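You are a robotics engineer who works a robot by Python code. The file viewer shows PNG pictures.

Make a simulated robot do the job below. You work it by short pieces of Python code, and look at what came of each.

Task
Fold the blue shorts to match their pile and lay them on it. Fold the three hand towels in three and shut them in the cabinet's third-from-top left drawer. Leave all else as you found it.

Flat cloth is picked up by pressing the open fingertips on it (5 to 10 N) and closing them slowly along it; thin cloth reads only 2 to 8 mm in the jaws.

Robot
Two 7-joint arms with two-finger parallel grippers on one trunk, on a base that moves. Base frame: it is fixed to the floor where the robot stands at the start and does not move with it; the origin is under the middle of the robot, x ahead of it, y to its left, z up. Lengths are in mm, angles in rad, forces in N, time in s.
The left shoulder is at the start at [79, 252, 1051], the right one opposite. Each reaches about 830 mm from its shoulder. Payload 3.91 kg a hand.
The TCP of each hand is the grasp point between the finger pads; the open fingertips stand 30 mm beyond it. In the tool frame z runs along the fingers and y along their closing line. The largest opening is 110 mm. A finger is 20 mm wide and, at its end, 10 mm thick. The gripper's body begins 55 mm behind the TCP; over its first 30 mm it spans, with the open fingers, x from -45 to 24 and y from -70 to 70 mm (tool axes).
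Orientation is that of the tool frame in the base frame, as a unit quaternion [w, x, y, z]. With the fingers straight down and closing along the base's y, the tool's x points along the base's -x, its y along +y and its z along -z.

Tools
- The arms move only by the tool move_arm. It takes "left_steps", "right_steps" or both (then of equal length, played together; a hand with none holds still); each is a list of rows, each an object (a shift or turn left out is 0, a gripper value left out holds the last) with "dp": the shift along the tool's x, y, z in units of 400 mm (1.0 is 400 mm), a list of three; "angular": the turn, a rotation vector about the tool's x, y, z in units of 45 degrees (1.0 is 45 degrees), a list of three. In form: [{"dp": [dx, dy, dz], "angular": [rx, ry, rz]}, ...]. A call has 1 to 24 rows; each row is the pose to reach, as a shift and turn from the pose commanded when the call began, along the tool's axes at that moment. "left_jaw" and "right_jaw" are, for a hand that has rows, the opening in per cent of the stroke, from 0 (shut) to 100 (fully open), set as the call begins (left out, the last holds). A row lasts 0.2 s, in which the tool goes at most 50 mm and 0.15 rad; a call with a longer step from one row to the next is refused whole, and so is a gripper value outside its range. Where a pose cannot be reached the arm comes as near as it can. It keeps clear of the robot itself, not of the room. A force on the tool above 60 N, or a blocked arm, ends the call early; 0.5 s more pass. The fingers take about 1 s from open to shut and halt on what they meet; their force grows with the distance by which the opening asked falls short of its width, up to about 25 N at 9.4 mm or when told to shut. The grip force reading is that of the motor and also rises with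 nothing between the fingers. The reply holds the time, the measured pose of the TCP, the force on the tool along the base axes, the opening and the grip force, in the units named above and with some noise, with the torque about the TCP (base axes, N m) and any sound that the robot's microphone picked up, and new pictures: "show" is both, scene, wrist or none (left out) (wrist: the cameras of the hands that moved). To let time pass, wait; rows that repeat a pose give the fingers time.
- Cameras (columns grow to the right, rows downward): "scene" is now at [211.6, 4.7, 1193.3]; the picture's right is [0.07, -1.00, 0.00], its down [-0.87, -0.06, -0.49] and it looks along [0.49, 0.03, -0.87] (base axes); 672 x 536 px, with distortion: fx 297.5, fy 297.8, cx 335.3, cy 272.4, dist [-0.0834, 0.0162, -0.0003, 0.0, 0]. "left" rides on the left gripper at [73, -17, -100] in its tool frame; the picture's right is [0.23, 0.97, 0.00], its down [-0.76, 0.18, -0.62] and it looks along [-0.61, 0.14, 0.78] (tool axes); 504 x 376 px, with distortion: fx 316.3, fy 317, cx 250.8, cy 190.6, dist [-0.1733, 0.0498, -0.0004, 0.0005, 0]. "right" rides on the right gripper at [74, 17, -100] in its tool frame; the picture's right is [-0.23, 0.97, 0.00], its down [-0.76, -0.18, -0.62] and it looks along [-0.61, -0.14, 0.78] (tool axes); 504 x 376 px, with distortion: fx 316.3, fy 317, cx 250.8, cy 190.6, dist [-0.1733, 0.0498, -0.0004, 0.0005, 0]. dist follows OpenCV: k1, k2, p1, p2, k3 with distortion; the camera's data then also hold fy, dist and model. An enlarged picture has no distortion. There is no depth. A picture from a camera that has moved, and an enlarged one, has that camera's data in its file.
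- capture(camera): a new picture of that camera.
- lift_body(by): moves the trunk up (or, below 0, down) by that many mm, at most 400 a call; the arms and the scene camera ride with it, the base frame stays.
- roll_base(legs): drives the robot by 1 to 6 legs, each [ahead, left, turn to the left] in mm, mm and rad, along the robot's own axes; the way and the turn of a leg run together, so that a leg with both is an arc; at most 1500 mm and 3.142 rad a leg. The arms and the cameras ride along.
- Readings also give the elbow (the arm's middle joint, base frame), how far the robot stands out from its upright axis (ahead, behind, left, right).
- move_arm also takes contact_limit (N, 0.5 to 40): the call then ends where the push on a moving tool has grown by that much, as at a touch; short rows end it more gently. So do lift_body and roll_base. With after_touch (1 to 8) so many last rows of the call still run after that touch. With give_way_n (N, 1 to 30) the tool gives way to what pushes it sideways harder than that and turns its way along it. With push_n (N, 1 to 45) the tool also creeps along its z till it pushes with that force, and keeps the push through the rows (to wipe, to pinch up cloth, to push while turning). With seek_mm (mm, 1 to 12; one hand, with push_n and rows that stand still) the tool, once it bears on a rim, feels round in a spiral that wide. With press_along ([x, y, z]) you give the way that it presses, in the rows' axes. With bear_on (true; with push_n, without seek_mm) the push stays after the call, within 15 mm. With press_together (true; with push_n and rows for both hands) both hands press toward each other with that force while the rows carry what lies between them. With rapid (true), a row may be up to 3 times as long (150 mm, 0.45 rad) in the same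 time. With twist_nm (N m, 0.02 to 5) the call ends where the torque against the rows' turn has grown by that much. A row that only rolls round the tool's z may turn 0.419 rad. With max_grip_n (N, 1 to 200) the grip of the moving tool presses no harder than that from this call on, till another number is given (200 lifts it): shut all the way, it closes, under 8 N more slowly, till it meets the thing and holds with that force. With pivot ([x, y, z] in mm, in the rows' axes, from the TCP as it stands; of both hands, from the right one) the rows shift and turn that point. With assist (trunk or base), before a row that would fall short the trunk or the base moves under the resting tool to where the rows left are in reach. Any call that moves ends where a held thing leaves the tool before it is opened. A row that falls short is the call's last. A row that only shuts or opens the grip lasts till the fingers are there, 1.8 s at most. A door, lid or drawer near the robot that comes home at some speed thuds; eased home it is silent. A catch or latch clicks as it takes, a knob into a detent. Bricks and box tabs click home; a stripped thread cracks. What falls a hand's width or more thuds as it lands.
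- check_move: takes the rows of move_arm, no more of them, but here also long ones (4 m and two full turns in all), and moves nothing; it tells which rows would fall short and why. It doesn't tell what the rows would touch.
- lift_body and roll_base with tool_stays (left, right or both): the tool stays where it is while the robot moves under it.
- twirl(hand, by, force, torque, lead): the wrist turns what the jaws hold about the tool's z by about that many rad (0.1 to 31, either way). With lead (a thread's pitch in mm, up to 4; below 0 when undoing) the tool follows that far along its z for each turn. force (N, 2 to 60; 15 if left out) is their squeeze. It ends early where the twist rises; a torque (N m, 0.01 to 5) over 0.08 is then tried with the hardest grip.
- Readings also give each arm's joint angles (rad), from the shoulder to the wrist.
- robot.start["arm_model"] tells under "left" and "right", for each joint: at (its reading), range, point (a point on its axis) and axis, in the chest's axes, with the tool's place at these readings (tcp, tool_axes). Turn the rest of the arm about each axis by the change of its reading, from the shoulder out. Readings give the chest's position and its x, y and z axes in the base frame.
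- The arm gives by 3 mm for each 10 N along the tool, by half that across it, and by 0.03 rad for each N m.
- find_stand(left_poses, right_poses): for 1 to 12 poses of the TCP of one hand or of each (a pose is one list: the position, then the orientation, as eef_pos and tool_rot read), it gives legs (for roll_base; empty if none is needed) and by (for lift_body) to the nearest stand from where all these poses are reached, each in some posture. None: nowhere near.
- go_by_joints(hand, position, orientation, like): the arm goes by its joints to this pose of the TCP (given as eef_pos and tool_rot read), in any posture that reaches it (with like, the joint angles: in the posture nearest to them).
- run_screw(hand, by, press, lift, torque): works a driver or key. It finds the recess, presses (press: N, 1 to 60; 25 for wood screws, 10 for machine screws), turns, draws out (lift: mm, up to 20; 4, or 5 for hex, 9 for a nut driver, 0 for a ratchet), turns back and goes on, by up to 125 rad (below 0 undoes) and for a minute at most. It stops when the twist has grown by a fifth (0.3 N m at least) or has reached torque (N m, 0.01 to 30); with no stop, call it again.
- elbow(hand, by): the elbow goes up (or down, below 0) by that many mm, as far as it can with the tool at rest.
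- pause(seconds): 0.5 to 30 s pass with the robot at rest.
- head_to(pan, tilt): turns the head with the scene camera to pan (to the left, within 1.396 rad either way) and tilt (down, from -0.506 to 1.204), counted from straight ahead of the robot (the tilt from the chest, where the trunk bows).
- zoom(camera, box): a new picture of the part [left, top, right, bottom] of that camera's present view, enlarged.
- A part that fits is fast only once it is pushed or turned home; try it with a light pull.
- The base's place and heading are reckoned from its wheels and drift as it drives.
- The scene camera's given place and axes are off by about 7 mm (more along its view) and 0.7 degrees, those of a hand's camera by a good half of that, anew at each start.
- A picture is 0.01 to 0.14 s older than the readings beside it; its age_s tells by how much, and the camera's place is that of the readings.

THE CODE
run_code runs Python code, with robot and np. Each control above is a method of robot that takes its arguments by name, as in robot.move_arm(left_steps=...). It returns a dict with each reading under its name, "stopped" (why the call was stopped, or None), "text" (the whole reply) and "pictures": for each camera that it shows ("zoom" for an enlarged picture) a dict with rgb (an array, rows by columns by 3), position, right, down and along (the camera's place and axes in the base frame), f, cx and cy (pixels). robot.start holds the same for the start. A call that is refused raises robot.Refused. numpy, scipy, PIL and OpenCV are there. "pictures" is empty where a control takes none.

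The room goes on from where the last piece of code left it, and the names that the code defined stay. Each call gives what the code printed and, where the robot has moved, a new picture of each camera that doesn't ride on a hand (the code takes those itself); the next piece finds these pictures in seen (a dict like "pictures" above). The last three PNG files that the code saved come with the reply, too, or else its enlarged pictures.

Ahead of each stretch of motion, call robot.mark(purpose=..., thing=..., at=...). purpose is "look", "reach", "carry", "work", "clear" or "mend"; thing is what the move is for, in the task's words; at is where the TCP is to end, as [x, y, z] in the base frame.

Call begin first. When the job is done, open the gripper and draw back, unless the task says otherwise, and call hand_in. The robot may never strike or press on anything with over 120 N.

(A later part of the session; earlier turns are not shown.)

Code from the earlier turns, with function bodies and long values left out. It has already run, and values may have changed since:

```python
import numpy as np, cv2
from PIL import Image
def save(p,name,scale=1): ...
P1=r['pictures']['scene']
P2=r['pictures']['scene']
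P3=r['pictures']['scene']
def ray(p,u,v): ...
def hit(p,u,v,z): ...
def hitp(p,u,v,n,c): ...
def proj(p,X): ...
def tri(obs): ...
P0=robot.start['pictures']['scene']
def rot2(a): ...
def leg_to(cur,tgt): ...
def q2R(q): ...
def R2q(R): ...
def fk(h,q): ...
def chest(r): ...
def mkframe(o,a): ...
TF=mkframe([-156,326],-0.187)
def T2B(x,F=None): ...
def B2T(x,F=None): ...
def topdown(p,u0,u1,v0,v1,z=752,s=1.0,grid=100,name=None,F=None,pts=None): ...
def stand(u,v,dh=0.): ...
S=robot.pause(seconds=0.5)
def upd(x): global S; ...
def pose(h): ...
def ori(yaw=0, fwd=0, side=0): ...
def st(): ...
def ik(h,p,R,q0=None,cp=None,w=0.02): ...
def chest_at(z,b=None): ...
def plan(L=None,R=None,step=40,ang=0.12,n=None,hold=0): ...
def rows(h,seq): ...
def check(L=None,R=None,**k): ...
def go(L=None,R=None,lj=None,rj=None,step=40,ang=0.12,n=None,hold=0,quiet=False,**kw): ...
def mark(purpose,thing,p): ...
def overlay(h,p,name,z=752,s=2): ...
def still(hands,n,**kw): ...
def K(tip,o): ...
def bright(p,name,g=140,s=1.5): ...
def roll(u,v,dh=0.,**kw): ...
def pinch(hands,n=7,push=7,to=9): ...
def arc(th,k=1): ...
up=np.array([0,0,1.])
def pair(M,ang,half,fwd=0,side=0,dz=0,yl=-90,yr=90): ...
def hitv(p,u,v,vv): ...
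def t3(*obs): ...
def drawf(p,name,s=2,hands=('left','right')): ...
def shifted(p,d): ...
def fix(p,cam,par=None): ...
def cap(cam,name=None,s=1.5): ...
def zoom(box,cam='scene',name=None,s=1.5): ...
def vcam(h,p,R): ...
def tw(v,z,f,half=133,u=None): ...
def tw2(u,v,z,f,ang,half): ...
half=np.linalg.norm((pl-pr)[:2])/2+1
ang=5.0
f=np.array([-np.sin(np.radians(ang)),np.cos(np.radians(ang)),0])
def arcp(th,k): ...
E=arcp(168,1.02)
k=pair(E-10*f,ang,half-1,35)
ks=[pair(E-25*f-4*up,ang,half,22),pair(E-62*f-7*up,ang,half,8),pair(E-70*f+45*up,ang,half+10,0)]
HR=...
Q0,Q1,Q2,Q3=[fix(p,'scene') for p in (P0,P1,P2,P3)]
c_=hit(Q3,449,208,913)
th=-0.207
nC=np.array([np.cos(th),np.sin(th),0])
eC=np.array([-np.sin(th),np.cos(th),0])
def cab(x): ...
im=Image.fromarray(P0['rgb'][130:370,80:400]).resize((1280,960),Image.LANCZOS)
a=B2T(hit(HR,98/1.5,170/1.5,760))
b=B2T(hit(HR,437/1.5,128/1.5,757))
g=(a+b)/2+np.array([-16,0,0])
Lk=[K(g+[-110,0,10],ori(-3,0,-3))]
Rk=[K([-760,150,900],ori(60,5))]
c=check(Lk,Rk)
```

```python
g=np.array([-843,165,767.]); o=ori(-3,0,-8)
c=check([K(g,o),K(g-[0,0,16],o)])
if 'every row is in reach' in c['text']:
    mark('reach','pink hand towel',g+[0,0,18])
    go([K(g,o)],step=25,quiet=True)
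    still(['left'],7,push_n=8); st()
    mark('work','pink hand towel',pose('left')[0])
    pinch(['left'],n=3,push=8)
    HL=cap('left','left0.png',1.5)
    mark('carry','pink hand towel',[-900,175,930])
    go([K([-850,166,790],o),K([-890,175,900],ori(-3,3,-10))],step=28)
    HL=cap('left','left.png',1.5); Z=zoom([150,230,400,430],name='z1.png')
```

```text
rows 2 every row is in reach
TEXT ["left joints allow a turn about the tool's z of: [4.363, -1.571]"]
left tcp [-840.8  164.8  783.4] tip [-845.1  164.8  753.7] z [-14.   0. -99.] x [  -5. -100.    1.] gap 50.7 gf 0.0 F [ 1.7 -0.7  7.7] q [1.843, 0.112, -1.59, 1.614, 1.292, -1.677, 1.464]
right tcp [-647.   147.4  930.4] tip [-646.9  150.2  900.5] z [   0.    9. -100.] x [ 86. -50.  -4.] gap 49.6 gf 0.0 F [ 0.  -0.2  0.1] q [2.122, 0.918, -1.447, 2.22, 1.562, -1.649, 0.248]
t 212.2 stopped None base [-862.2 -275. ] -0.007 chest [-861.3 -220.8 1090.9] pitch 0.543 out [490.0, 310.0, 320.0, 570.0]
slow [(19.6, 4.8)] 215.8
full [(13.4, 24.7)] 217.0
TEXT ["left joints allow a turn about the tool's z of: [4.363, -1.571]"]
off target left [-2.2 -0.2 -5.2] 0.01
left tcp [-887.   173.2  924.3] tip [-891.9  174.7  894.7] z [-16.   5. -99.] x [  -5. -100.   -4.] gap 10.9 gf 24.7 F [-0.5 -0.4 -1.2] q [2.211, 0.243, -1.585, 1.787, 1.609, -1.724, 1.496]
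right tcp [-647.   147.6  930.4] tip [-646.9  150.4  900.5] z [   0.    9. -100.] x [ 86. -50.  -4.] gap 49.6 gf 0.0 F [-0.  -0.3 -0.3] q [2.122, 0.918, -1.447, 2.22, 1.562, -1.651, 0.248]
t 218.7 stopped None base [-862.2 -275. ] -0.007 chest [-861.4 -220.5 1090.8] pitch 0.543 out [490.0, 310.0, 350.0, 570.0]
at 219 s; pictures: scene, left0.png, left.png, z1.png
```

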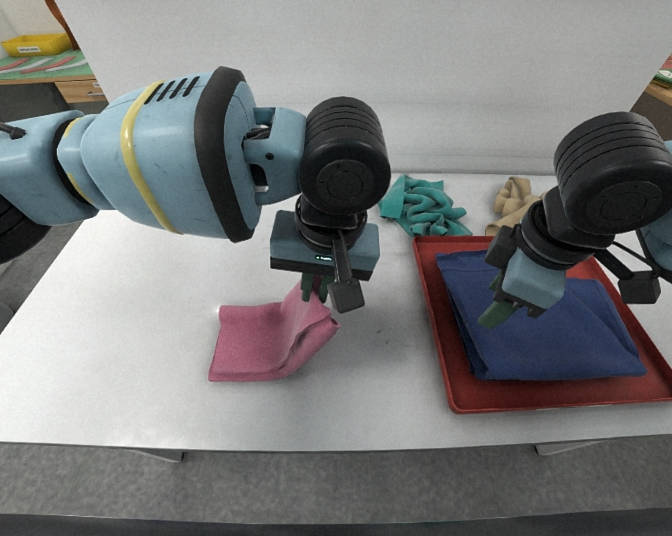

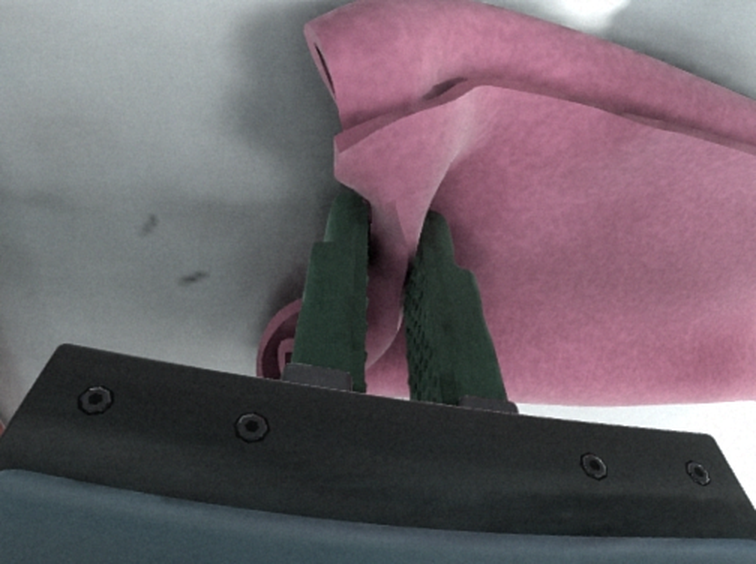

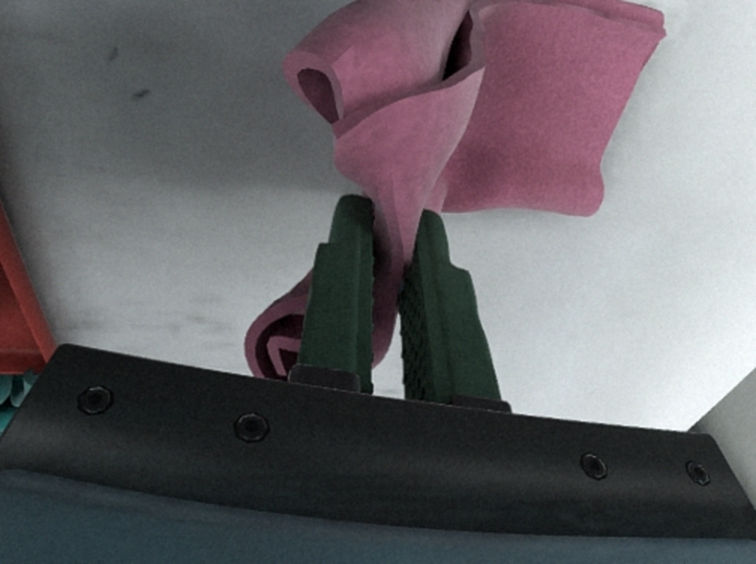

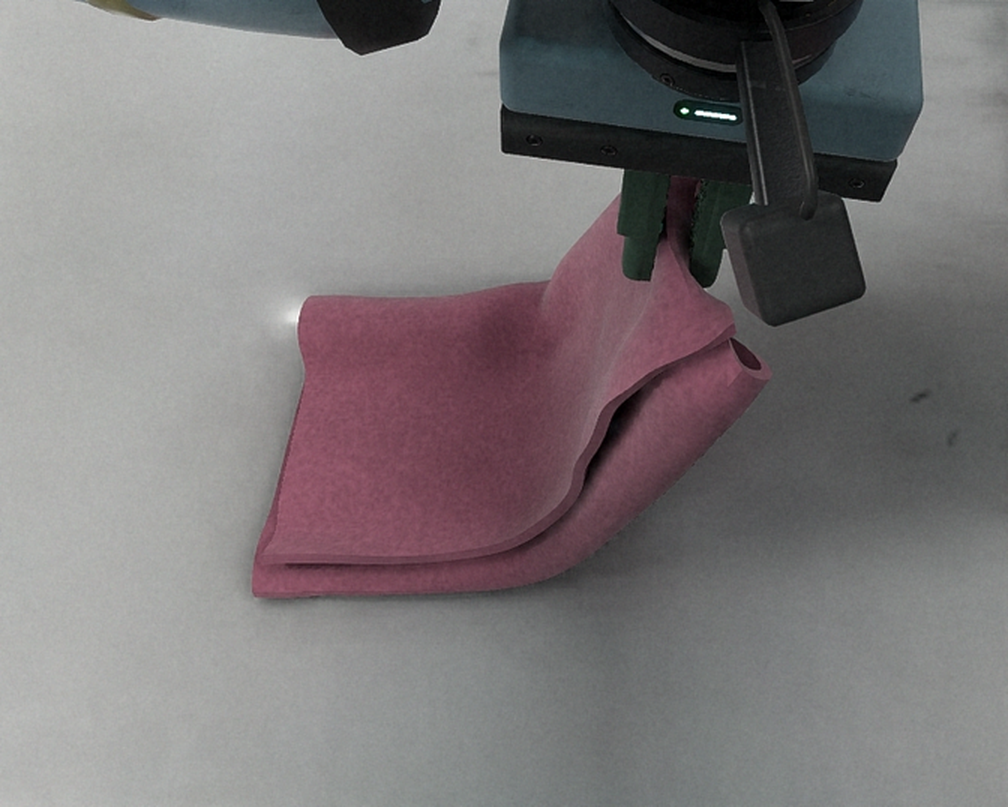

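```python
Lk=[K([-950,190,1010],ori(-3,12,-6)),K([-1020,215,1125],ori(-3,25,0))]
c=check(Lk,step=30)
if 'every row is in reach' in c['text']:
    mark('carry','pink hand towel',Lk[-1][0])
    go(Lk,step=30)
    HL=cap('left','left.png',1.5); Z=zoom([90,60,390,330],name='z1.png')
```

```text
rows 9 every row is in reach
TEXT ["left joints allow a turn about the tool's z of: [4.189, -1.745]"]
left tcp [-1019.7   202.2  1153.1] tip [-1019.7   214.9  1125.9] z [ -0.  42. -91.] x [ -5. -90. -42.] gap 10.9 gf 24.5 F [ 0.1 -0.5 -0.8] q [2.588, 0.674, -1.36, 1.923, 1.679, -1.784, 1.216]
right tcp [-647.1  147.8  930.3] tip [-646.9  150.6  900.4] z [   0.    9. -100.] x [ 86. -50.  -4.] gap 49.6 gf 0.0 F [ 0.1 -0.4  0.4] q [2.121, 0.918, -1.447, 2.22, 1.56, -1.649, 0.248]
t 221.3 stopped None base [-862.3 -275. ] -0.007 chest [-861.4 -220.4 1091.3] pitch 0.542 out [500.0, 310.0, 500.0, 570.0]
at 222 s; pictures: scene, left.png, z1.png
```

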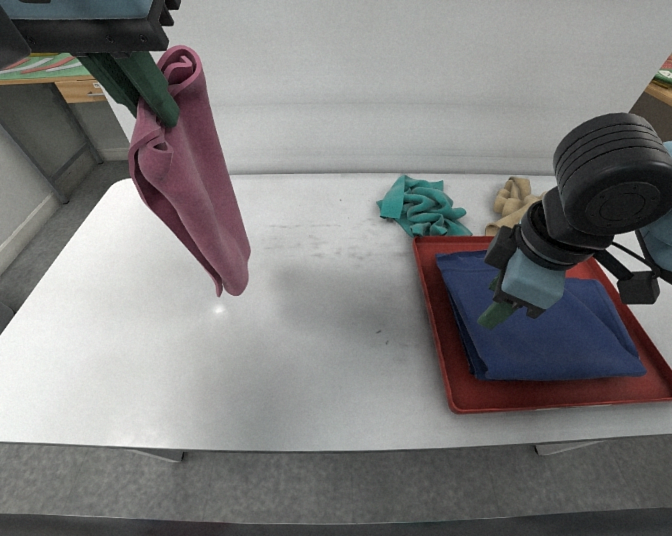

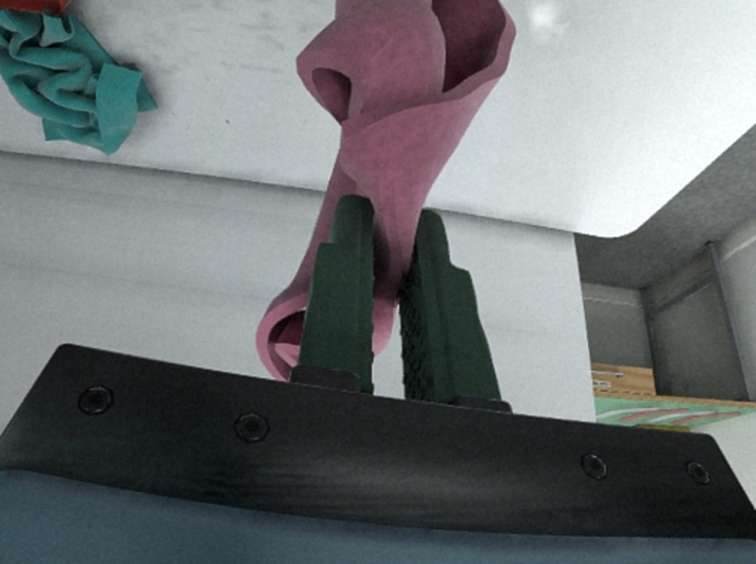

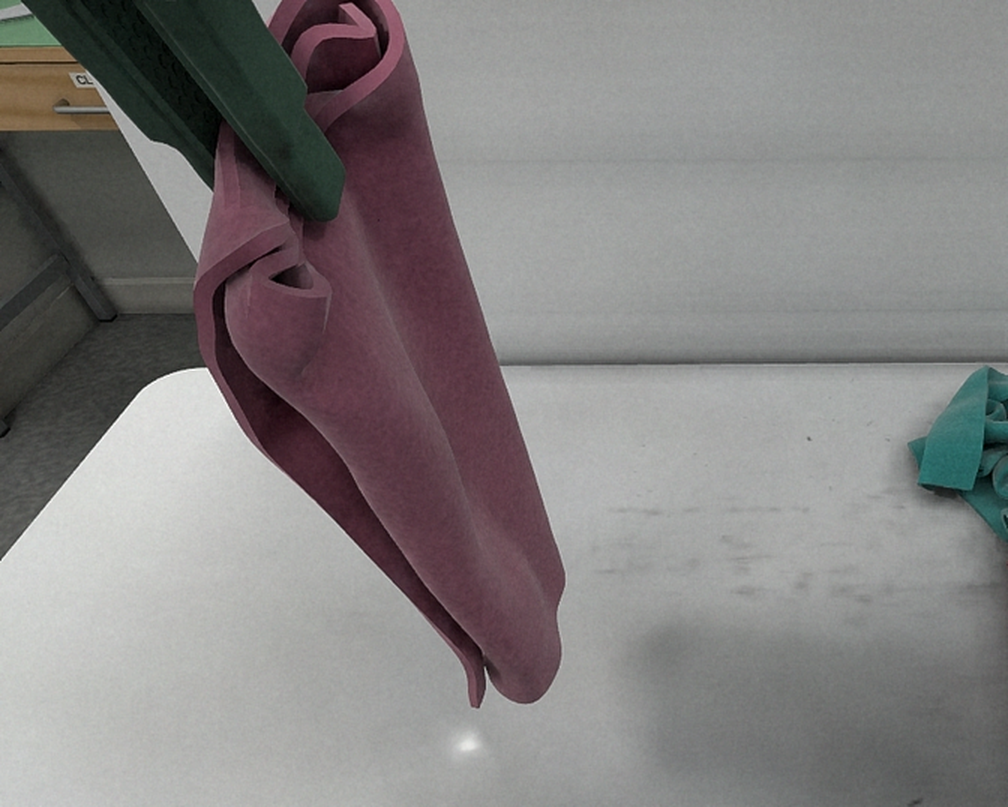

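```python
print(B2T(S['right_elbow']),B2T(S['left_elbow']))
mark('carry','pink hand towel',[-130,150,1153])
roll(30,-335,0); 
upd(robot.head_to(pan=-0.85,tilt=0.8)); st()
P8=cap('scene','a.png',2)
```

```text
[-361.7   19.2 1086. ] [-1296.8    43.8  1214. ]
left tcp [-135.5  143.  1152.7] tip [-135.7  155.7 1125.5] z [ -1.  42. -91.] x [ -4. -91. -42.] gap 10.9 gf 24.7 F [-0.4 -0.3 -0.7] q [2.587, 0.674, -1.36, 1.922, 1.679, -1.784, 1.215]
right tcp [237.5  92.3 930.2] tip [237.6  95.1 900.3] z [   0.    9. -100.] x [ 87. -49.  -4.] gap 49.6 gf 0.0 F [-0.1 -0.4  0.4] q [2.121, 0.918, -1.447, 2.22, 1.56, -1.649, 0.248]
t 231.7 stopped None base [  24.5 -333.9] 0.0 chest [  27.2 -278.4 1091.2] pitch 0.542 out [500.0, 310.0, 500.0, 570.0]
at 232 s; pictures: scene, a.png
```

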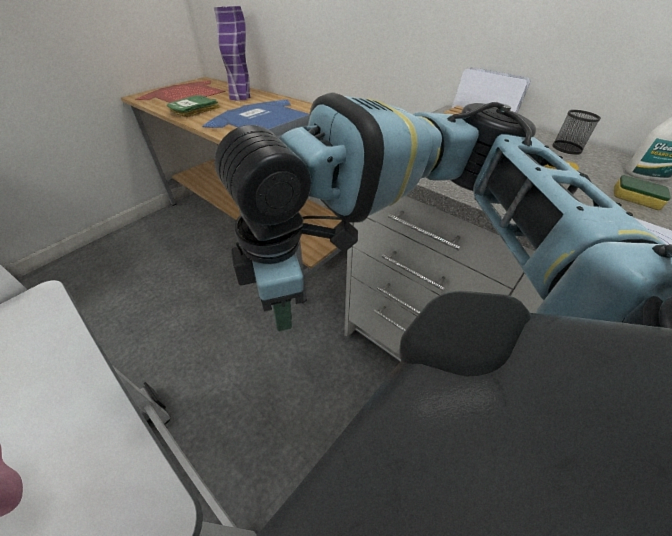

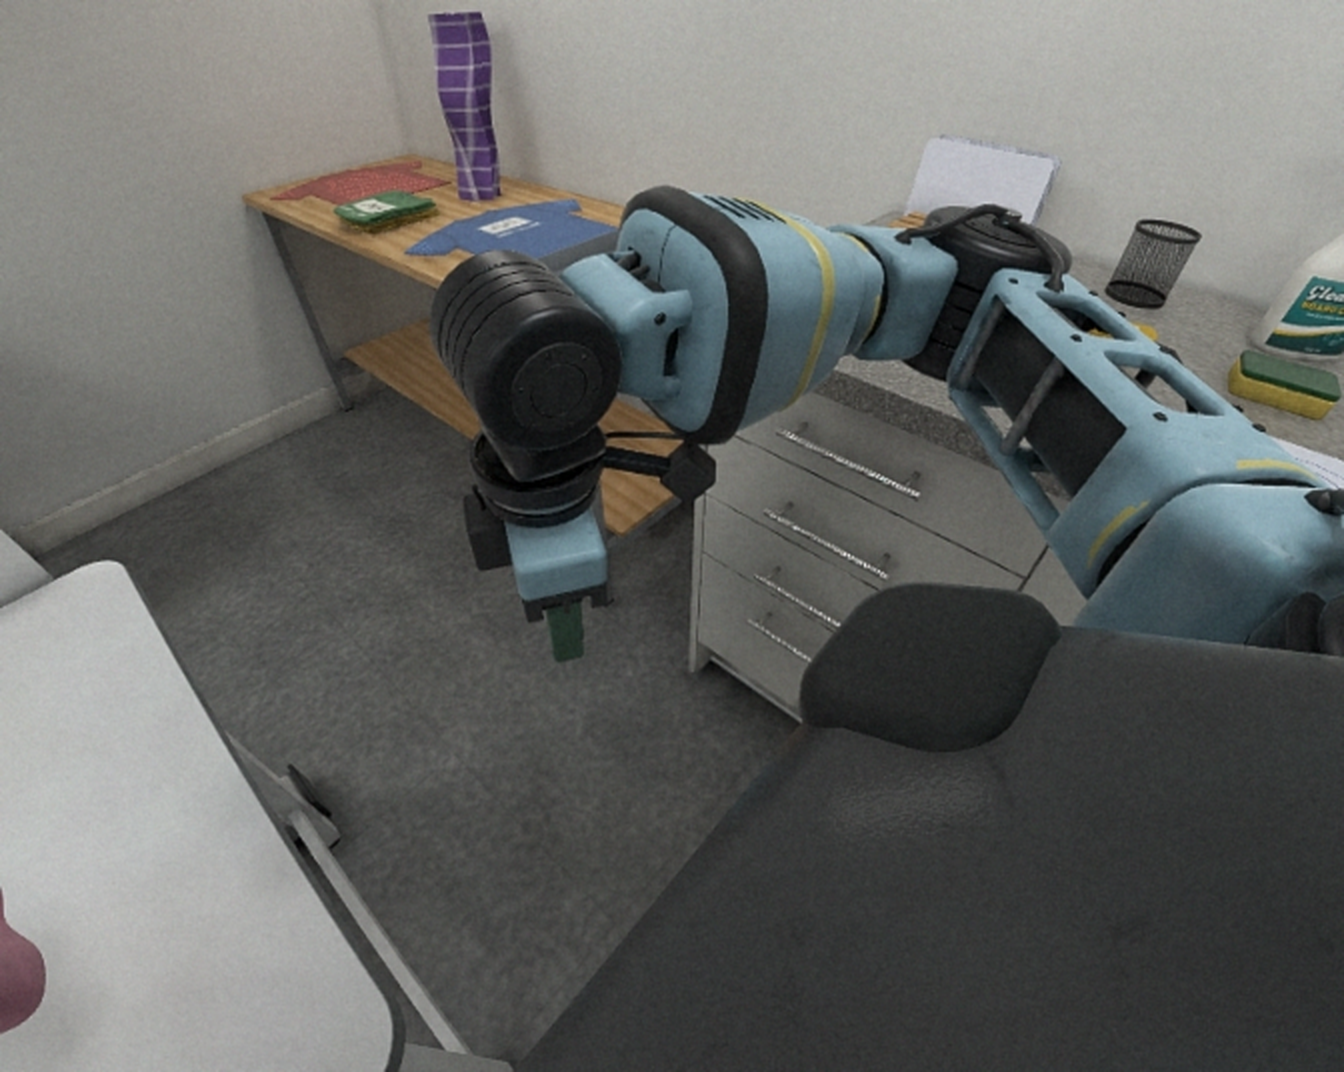

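```python
Zc=zoom([335,195,495,355]); bright(Zc,'z1.png',150,2)
print('floor',B2T(hit(P8,346,336,0)),'start view',B2T(hit(Q0,232,316,0)),B2T(hit(Q1,361,420,0)))
for n,(u,v),z in (('h1l',(389,216),794),('h1r',(460,248),794),('h2l',(382,256),637),('h2r',(444,289),637),('h3l',(378,288),484)):
    print(n,B2T(hit(P8,u,v,z)))
print(t3((P8,389,216),(Q0,163,200)),t3((P8,460,248),(Q0,260,223)),t3((P8,378,288),(Q0,216,277)))
print(B2T(495*nC+371*eC+484*up))
```

```text
floor [724.  353.9   0. ] start view [766.9 309.5   0. ] [777.3 317.8   0. ]
h1l [680.  190.5 794. ]
h1r [684.2 -10.5 794. ]
h2l [691.6 201.1 637. ]
h2r [694.8  -7.  637. ]
h3l [698.4 202.5 484. ]
(array([767.3, 239.6, 725.5]), [1.5, 1.5]) (array([753.7,   1.2, 736.2]), [6.0, 6.0]) (array([760.8, 234.1, 399.2]), [6.9, 6.9])
[716.2  69.7 484. ]
at 232 s; pictures: z1.png
```

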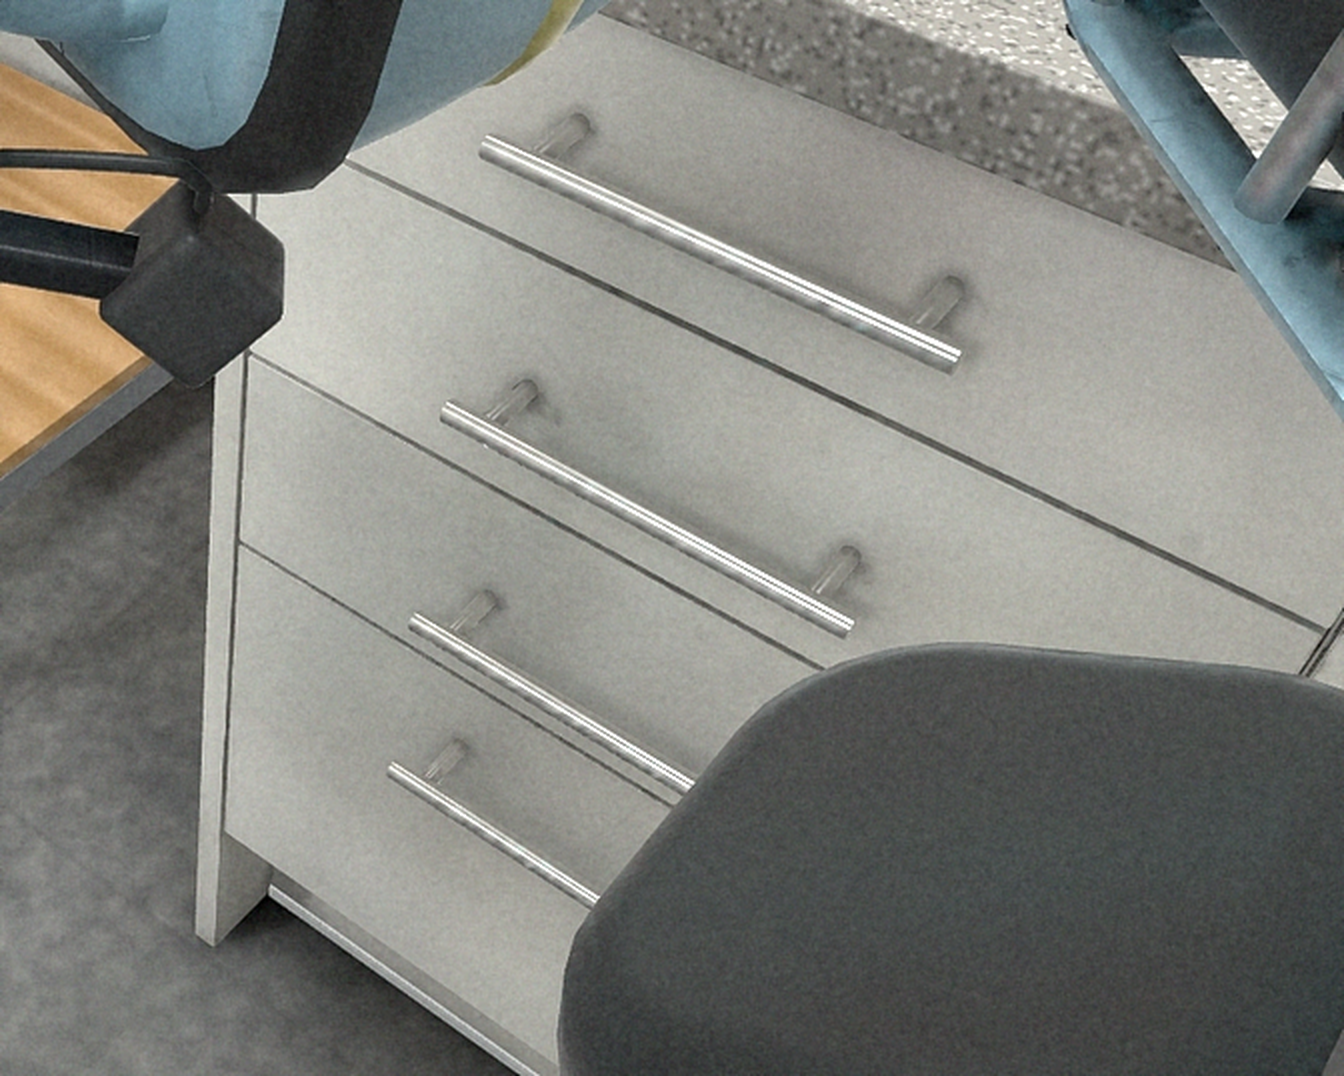

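```python
def orh(yaw,t): return ori(yaw,t*np.sin(np.radians(yaw)),t*np.cos(np.radians(yaw)))
oH=orh(12,68); print(oH.T)
H=np.array([690,80,495.]); pre=H-100*oH[:,2]
Rk=[([300,70,780],orh(38,28)),([420,60,610],orh(18,58)),(pre-[110,0,0],oH)]
c=check(None,Rk)
if 'every row is in reach' in c['text']:
    mark('reach','third-from-top left drawer',pre)
    go(None,Rk,rj=50); print('elbow',B2T(S['right_elbow']))
    if B2T(S['right_elbow'])[0]+110<600:
        roll(135,-334,0); st(); print('elbow',B2T(S['right_elbow']))
    HR=cap('right','right.png',2)
```

```text
[[ 0.2 -1.   0. ]
 [-0.4 -0.1 -0.9]
 [ 0.9  0.2 -0.4]]
rows 13 every row is in reach
TEXT ["right joints allow a turn about the tool's z of: [2.618, -4.363]"]
left tcp [-135.5  142.9 1152.7] tip [-135.7  155.6 1125.5] z [ -1.  42. -91.] x [ -4. -91. -42.] gap 10.9 gf 25.3 F [-0.4 -0.3 -0.7] q [2.587, 0.674, -1.361, 1.922, 1.679, -1.782, 1.215]
right tcp [489.8  60.7 532.3] tip [517.   66.6 521.2] z [ 91.  20. -37.] x [ 21. -98.  -0.] gap 54.6 gf 0.0 F [ 0.1 -0.6  1.1] q [1.34, 0.607, -2.056, 1.232, 0.37, -1.665, 1.239]
t 234.8 stopped None base [  24.5 -333.9] 0.0 chest [  27.3 -278.6 1091.4] pitch 0.542 out [500.0, 310.0, 500.0, 510.0]
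elbow [446.6 -63.1 870. ]
left tcp [ -22.   143.8 1152.5] tip [ -22.2  156.5 1125.3] z [ -1.  42. -91.] x [ -4. -91. -42.] gap 10.9 gf 25.1 F [-0.4 -0.3 -0.6] q [2.587, 0.674, -1.361, 1.922, 1.679, -1.782, 1.215]
right tcp [602.3  59.8 532.6] tip [629.5  65.6 521.4] z [ 91.  19. -37.] x [ 21. -98.  -0.] gap 54.6 gf 0.1 F [ 0.6 -0.4  1.1] q [1.34, 0.609, -2.056, 1.236, 0.37, -1.667, 1.239]
t 236.7 stopped None base [ 138.8 -332.6] 0.009 chest [ 139.8 -278.4 1091.4] pitch 0.542 out [500.0, 310.0, 500.0, 510.0]
elbow [559.5 -63.1 870.1]
at 237 s; pictures: scene, right.png
```

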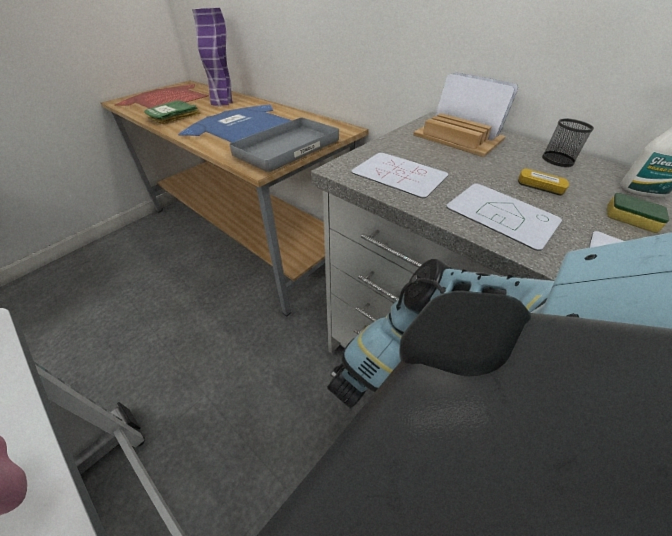

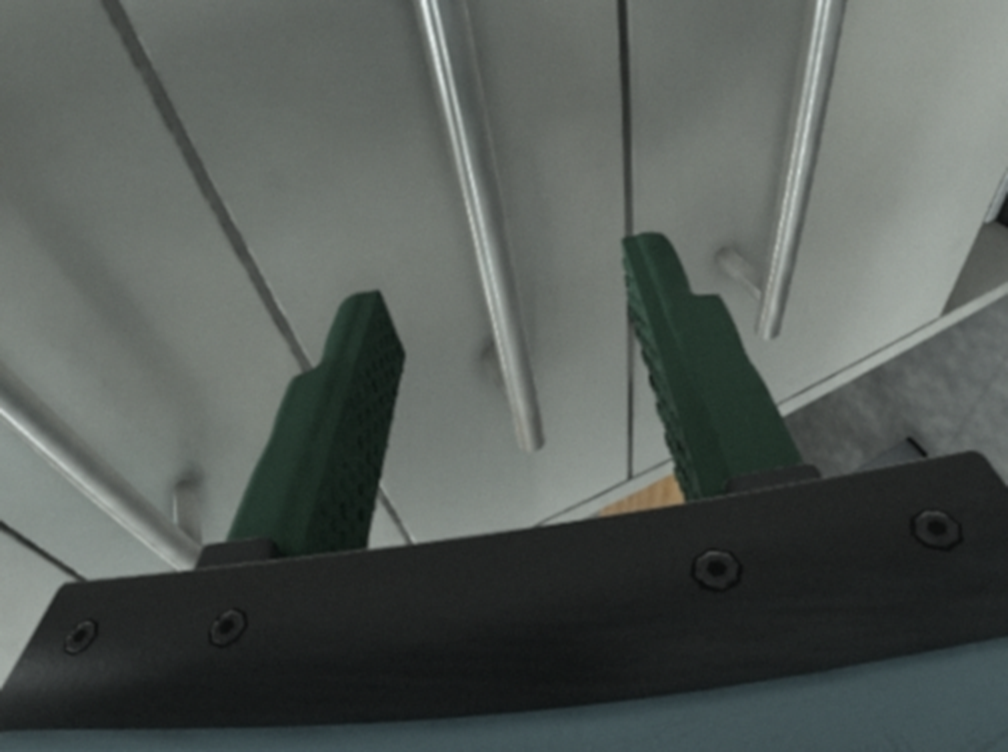

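```python
P=cap('scene')
print('h3 end',t3((HR,533/2,446/2),(Zc,413/2,620/2)),'h4 end',t3((HR,767/2,335/2),(Zc,391/2,768/2)))
print('post foot',t3((HR,728/2,259/2),(Zc,457/2,748/2)))
def hitu(p,u,v,uu):
    n=TF['R'][:,0]; return B2T(hitp(p,u,v,n,n@TF['o']+uu))
for uu in (685,695,705): print(hitu(HR,533/2,446/2,uu),hitu(HR,428/2,0,uu))
print('counter',B2T(hit(P,312,171,913)),B2T(hit(P,552,256,913)))
for d in (0,50,95): 
    q,e1,e2=ik('right',pose('right')[0]+d*oH[:,2],oH); c,C=chest(S); print(q,e1,B2T(c+C@fk('right',q)[2][3]))
```

```text
h3 end (array([676.5, 191.6, 510.8]), [0.7, 0.7]) h4 end (array([679.2, 193.7, 383.1]), [1.4, 1.4])
post foot (array([720. , 176.8, 377.2]), [1.1, 1.1])
[685. 205. 508.] [685.   11.7 510.7]
[695.  219.4 505.2] [695.   14.4 508.1]
[705.  233.8 502.3] [705.   17.1 505.4]
counter [675.  350.5 913. ] [ 733.1 -180.3  913. ]
[ 1.3  0.6 -2.1  1.2  0.4 -1.7  1.2] 3.666657721157252e-05 [559.8 -63.1 870.1]
[ 1.3  0.6 -2.1  1.1  0.4 -1.5  1.2] 0.0078582626872258 [559.4 -69.7 863.8]
[ 1.3  0.6 -2.1  0.8  0.4 -1.3  1.2] 0.022783418389224045 [550.  -76.2 851.5]
at 240 s; pictures: none, as the robot has not moved
```

```python
H=np.array([677,80,511.]); T=H-10*oH[:,2]
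mark('reach','third-from-top left drawer',T)
go(None,[(T-45*oH[:,2],oH),(T,oH)],step=22,quiet=True); print(S['right_wrist_force'],B2T(S['right_elbow']))
HR=cap('right','right0.png',1.5)
still(['right'],2,right_jaw=0); st()
HR=cap('right','right.png',1.5)
```

```text
TEXT ["right joints allow a turn about the tool's z of: [2.094, -4.363]"]
[0.2, -0.5, 1.4] [563.3 -72.6 865.2]
left tcp [ -21.7  144.2 1152.5] tip [ -21.9  156.9 1125.3] z [ -1.  42. -91.] x [ -4. -91. -42.] gap 10.9 gf 25.1 F [-0.4 -0.1 -0.8] q [2.587, 0.674, -1.36, 1.922, 1.679, -1.784, 1.215]
right tcp [666.9  78.  512.6] tip [694.1  83.8 501.3] z [ 91.  19. -38.] x [ 21. -98.  -1.] gap 13.1 gf 24.6 F [-2.  -1.4 -2.3] q [1.299, 0.618, -2.033, 1.004, 0.34, -1.449, 1.189]
t 241.9 stopped None base [ 139.  -332.7] 0.009 chest [ 140.1 -278.  1091.4] pitch 0.543 out [500.0, 310.0, 500.0, 570.0]
at 242 s; pictures: scene, right0.png, right.png
```

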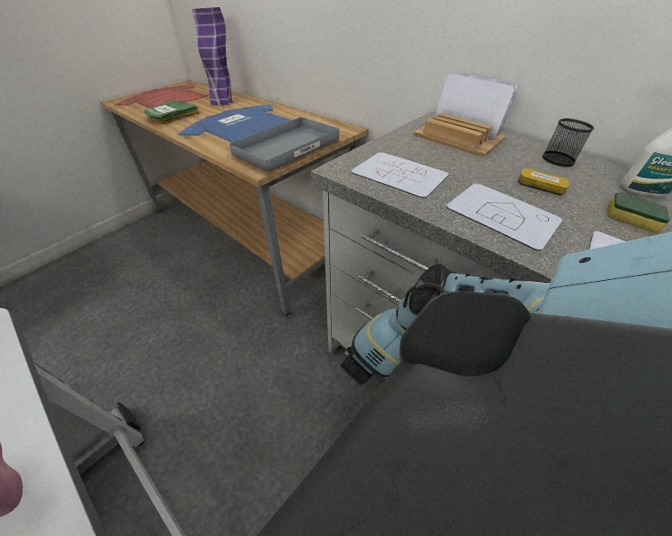

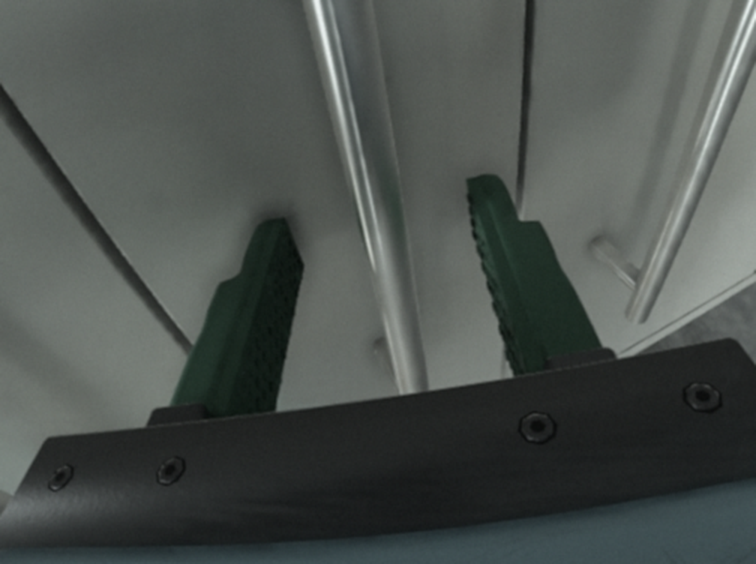

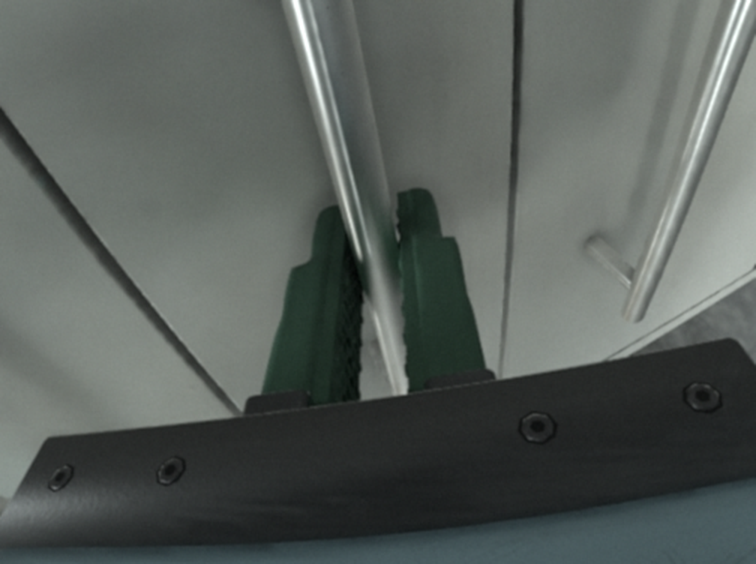

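```python
p0,R0=pose('right')
c=check(None,[(p0+[-320,3,0],R0)],step=30)
mark('work','third-from-top left drawer',p0+[-220,2,0])
go(None,[(p0+[-15,0,0],R0),(p0+[-220,2,0],R0)],step=20,give_way_n=6)
HR=cap('right','right.png',1.5)
```

```text
rows 11 every row is in reach
TEXT ["right joints allow a turn about the tool's z of: [2.269, -4.363]"]
left tcp [ -22.2  143.8 1152.4] tip [ -22.4  156.5 1125.2] z [ -1.  42. -91.] x [ -4. -91. -42.] gap 10.9 gf 25.2 F [-0.3 -0.2 -0.7] q [2.587, 0.674, -1.361, 1.922, 1.679, -1.784, 1.215]
right tcp [449.7  77.2 513.2] tip [477.   82.9 502.3] z [ 91.  19. -36.] x [ 19. -98.  -4.] gap 12.4 gf 24.9 F [ 1.5 -6.3  1.3] q [1.229, 0.251, -1.885, 0.974, 0.342, -1.822, 1.199]
t 244.7 stopped None base [ 138.9 -332.7] 0.009 chest [ 139.7 -278.3 1091.4] pitch 0.542 out [500.0, 310.0, 500.0, 390.0]
at 245 s; pictures: scene, right.png
```

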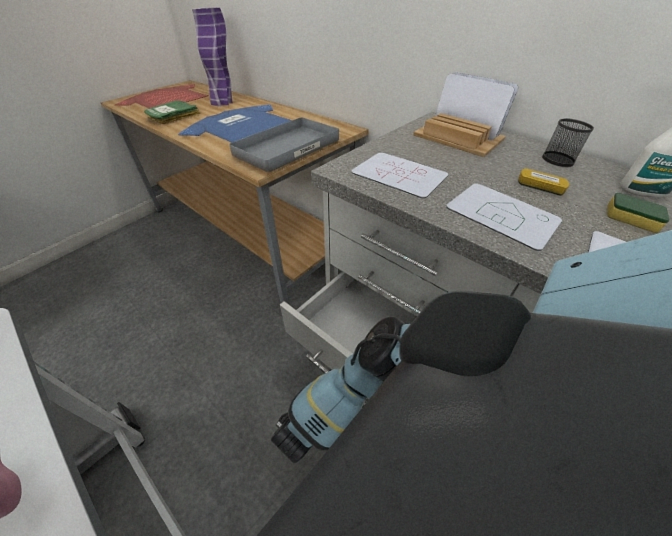

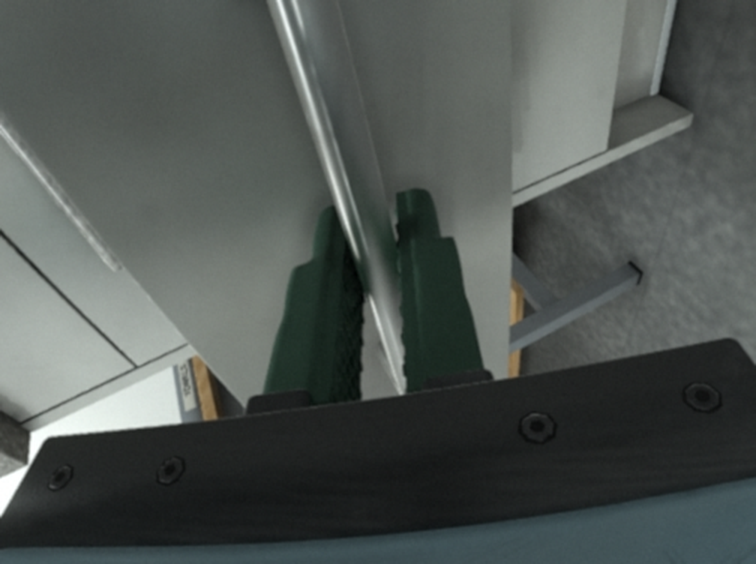

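```python
p0,R0=pose('right')
c=check(None,[(p0+[-110,-3,0],R0)],step=20)
mark('work','third-from-top left drawer',p0+[-110,-3,0])
go(None,[(p0+[-110,-3,0],R0)],step=15,give_way_n=5,contact_limit=15)
```

```text
rows 6 every row is in reach
TEXT ["right joints allow a turn about the tool's z of: [1.92, -4.363]"]
left tcp [ -22.   144.3 1152.2] tip [ -22.2  157.  1125. ] z [ -1.  42. -91.] x [ -4. -91. -42.] gap 10.9 gf 25.2 F [-0.5 -0.1 -0.7] q [2.587, 0.674, -1.361, 1.922, 1.679, -1.784, 1.215]
right tcp [340.5  76.9 513.3] tip [368.   82.4 502.7] z [ 92.  19. -35.] x [ 17. -98.  -7.] gap 11.7 gf 25.1 F [ 3.8  4.3 -0.3] q [1.169, -0.066, -1.829, 0.649, 0.312, -1.85, 1.171]
t 249.5 stopped None base [ 139.  -332.7] 0.009 chest [ 139.8 -277.4 1091.3] pitch 0.543 out [500.0, 310.0, 500.0, 310.0]
at 250 s; pictures: scene
```

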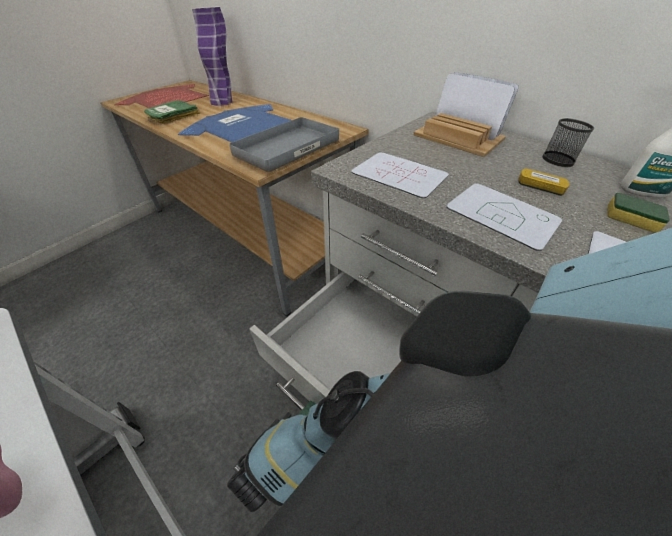

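```python
p0,R0=pose('right')
Rk=[(p0-45*R0[:,2],R0),([285,55,640],orh(15,50)),([320,50,790],orh(35,22)),K([352,80,900],ori(60,5))]
c=check(None,Rk)
if 'every row is in reach' in c['text']:
    mark('clear','third-from-top left drawer',Rk[-1][0])
    still(['right'],1,right_jaw=45)
    go(None,Rk); print('elbow',B2T(S['right_elbow']))
```

```text
rows 14 every row is in reach
TEXT ["right joints allow a turn about the tool's z of: [2.618, -3.142]"]
left tcp [ -22.4  144.  1152.3] tip [ -22.5  156.6 1125.1] z [ -1.  42. -91.] x [ -4. -91. -42.] gap 10.9 gf 25.1 F [-0.3 -0.2 -0.9] q [2.585, 0.674, -1.361, 1.922, 1.677, -1.782, 1.216]
right tcp [351.7  76.  930.6] tip [351.5  78.7 900.7] z [  -1.    9. -100.] x [ 87. -50.  -5.] gap 49.8 gf 0.0 F [-0.1 -0.4  0.2] q [2.292, 0.948, -1.639, 2.276, 1.616, -1.534, 0.281]
t 254.2 stopped None base [ 139.  -332.6] 0.009 chest [ 139.6 -278.  1091.7] pitch 0.542 out [500.0, 310.0, 500.0, 570.0]
elbow [ 644.5  -44.  1118. ]
at 254 s; pictures: scene
```

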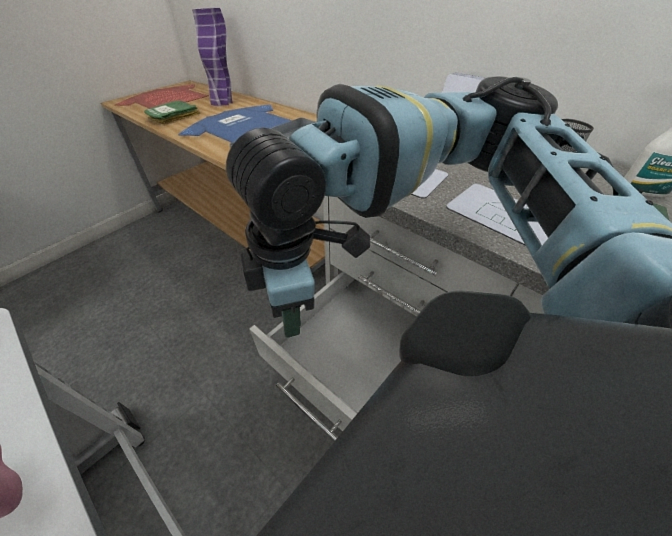

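```python
mark('carry','pink hand towel',[575,-225,1152])
roll(105,-385,-np.pi/2)
upd(robot.head_to(pan=0.6,tilt=1.0)); st()
P9=cap('scene','a.png',2)
```

```text
left tcp [ 593.7 -257.8 1152.6] tip [ 606.4 -258.5 1125.4] z [ 42.  -2. -91.] x [-90.  10. -42.] gap 9.5 gf 23.3 F [-0.1  0.3 -0.7] q [2.585, 0.674, -1.361, 1.923, 1.677, -1.78, 1.218]
right tcp [ 500.7 -625.9  930.3] tip [ 503.4 -626.   900.4] z [   9.   -0. -100.] x [-56. -83.  -5.] gap 49.8 gf 0.1 F [-0.1 -0.1  0.3] q [2.292, 0.946, -1.639, 2.274, 1.614, -1.536, 0.283]
t 260.6 stopped None base [ 104.6 -383.9] -1.637 chest [ 161.6 -390.4 1092.1] pitch 0.542 out [500.0, 310.0, 500.0, 570.0]
at 261 s; pictures: scene, a.png
```

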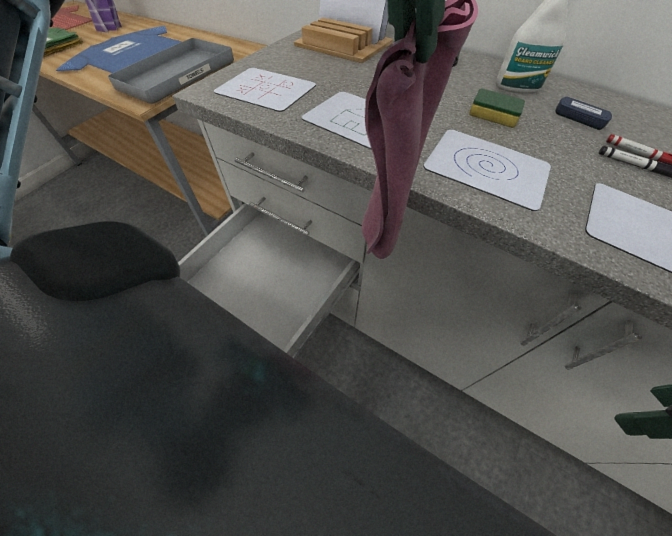

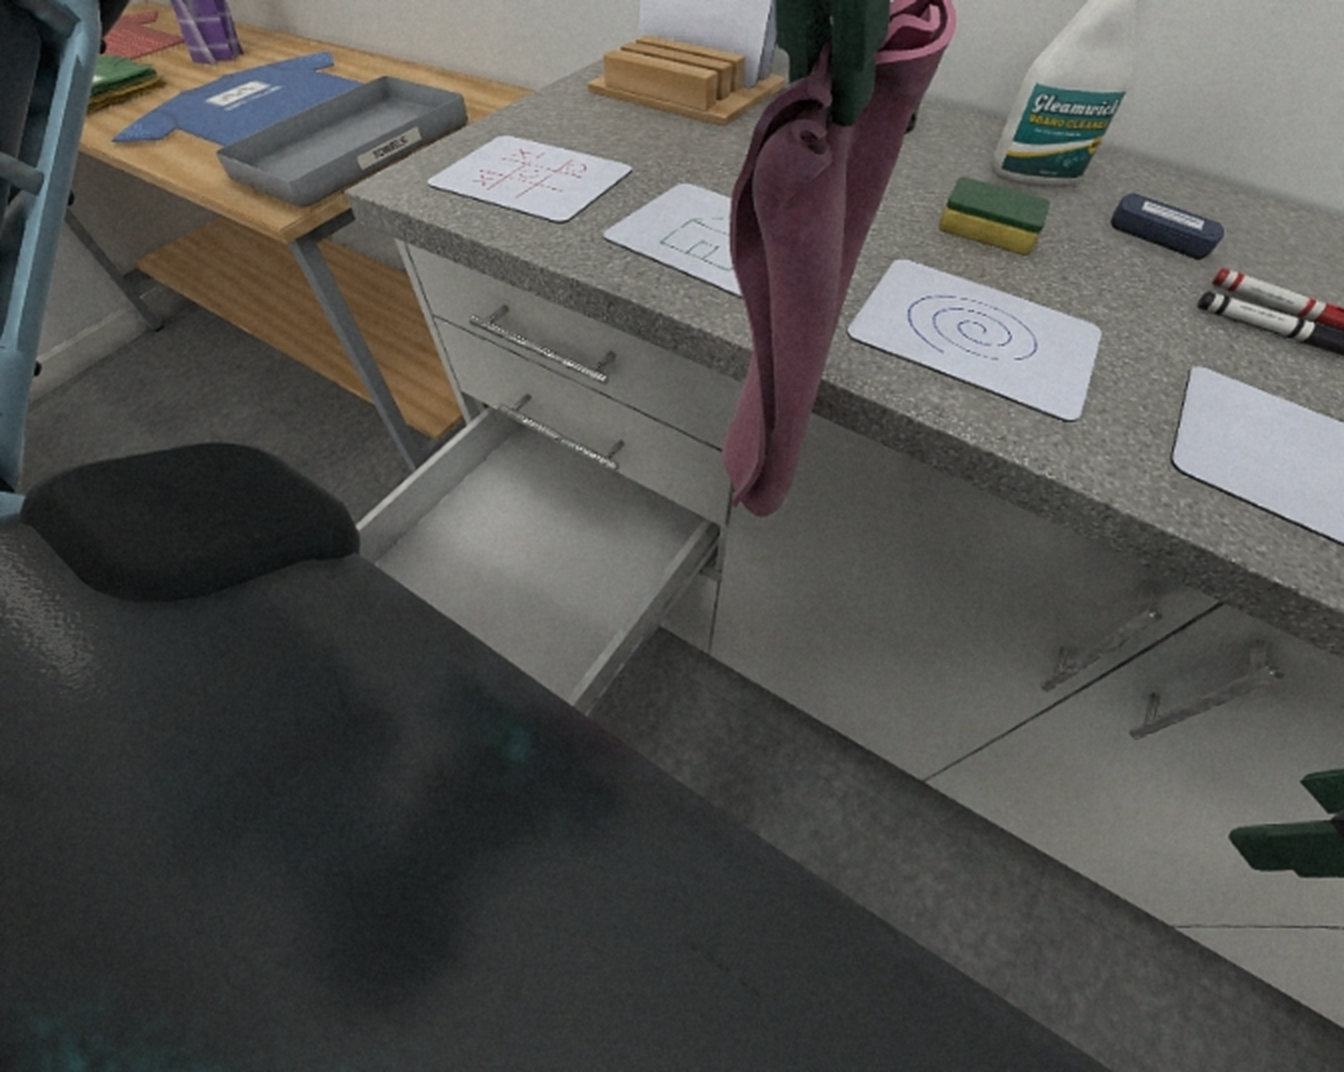

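```python
Zd=zoom([160,170,400,370]); bright(Zd,'z1.png',170,2)
for n,(u,v),z in (('h1l',(236,159),797),('h1r',(302,189),797),('h2l',(249,204),652),('h2r',(308,233),652)):
    print(n,B2T(hit(P9,u,v,z)))
print('counter',B2T(hit(P9,175,97,913)),B2T(hit(P9,672,285,913)))
```

```text
h1l [705.8 162.6 797. ]
h1r [695.9 -37.4 797. ]
h2l [702.7 163.3 652. ]
h2r [697.3 -38.5 652. ]
counter [707.4 312.5 913. ] [ 696.3 -653.1  913. ]
at 261 s; pictures: z1.png
```

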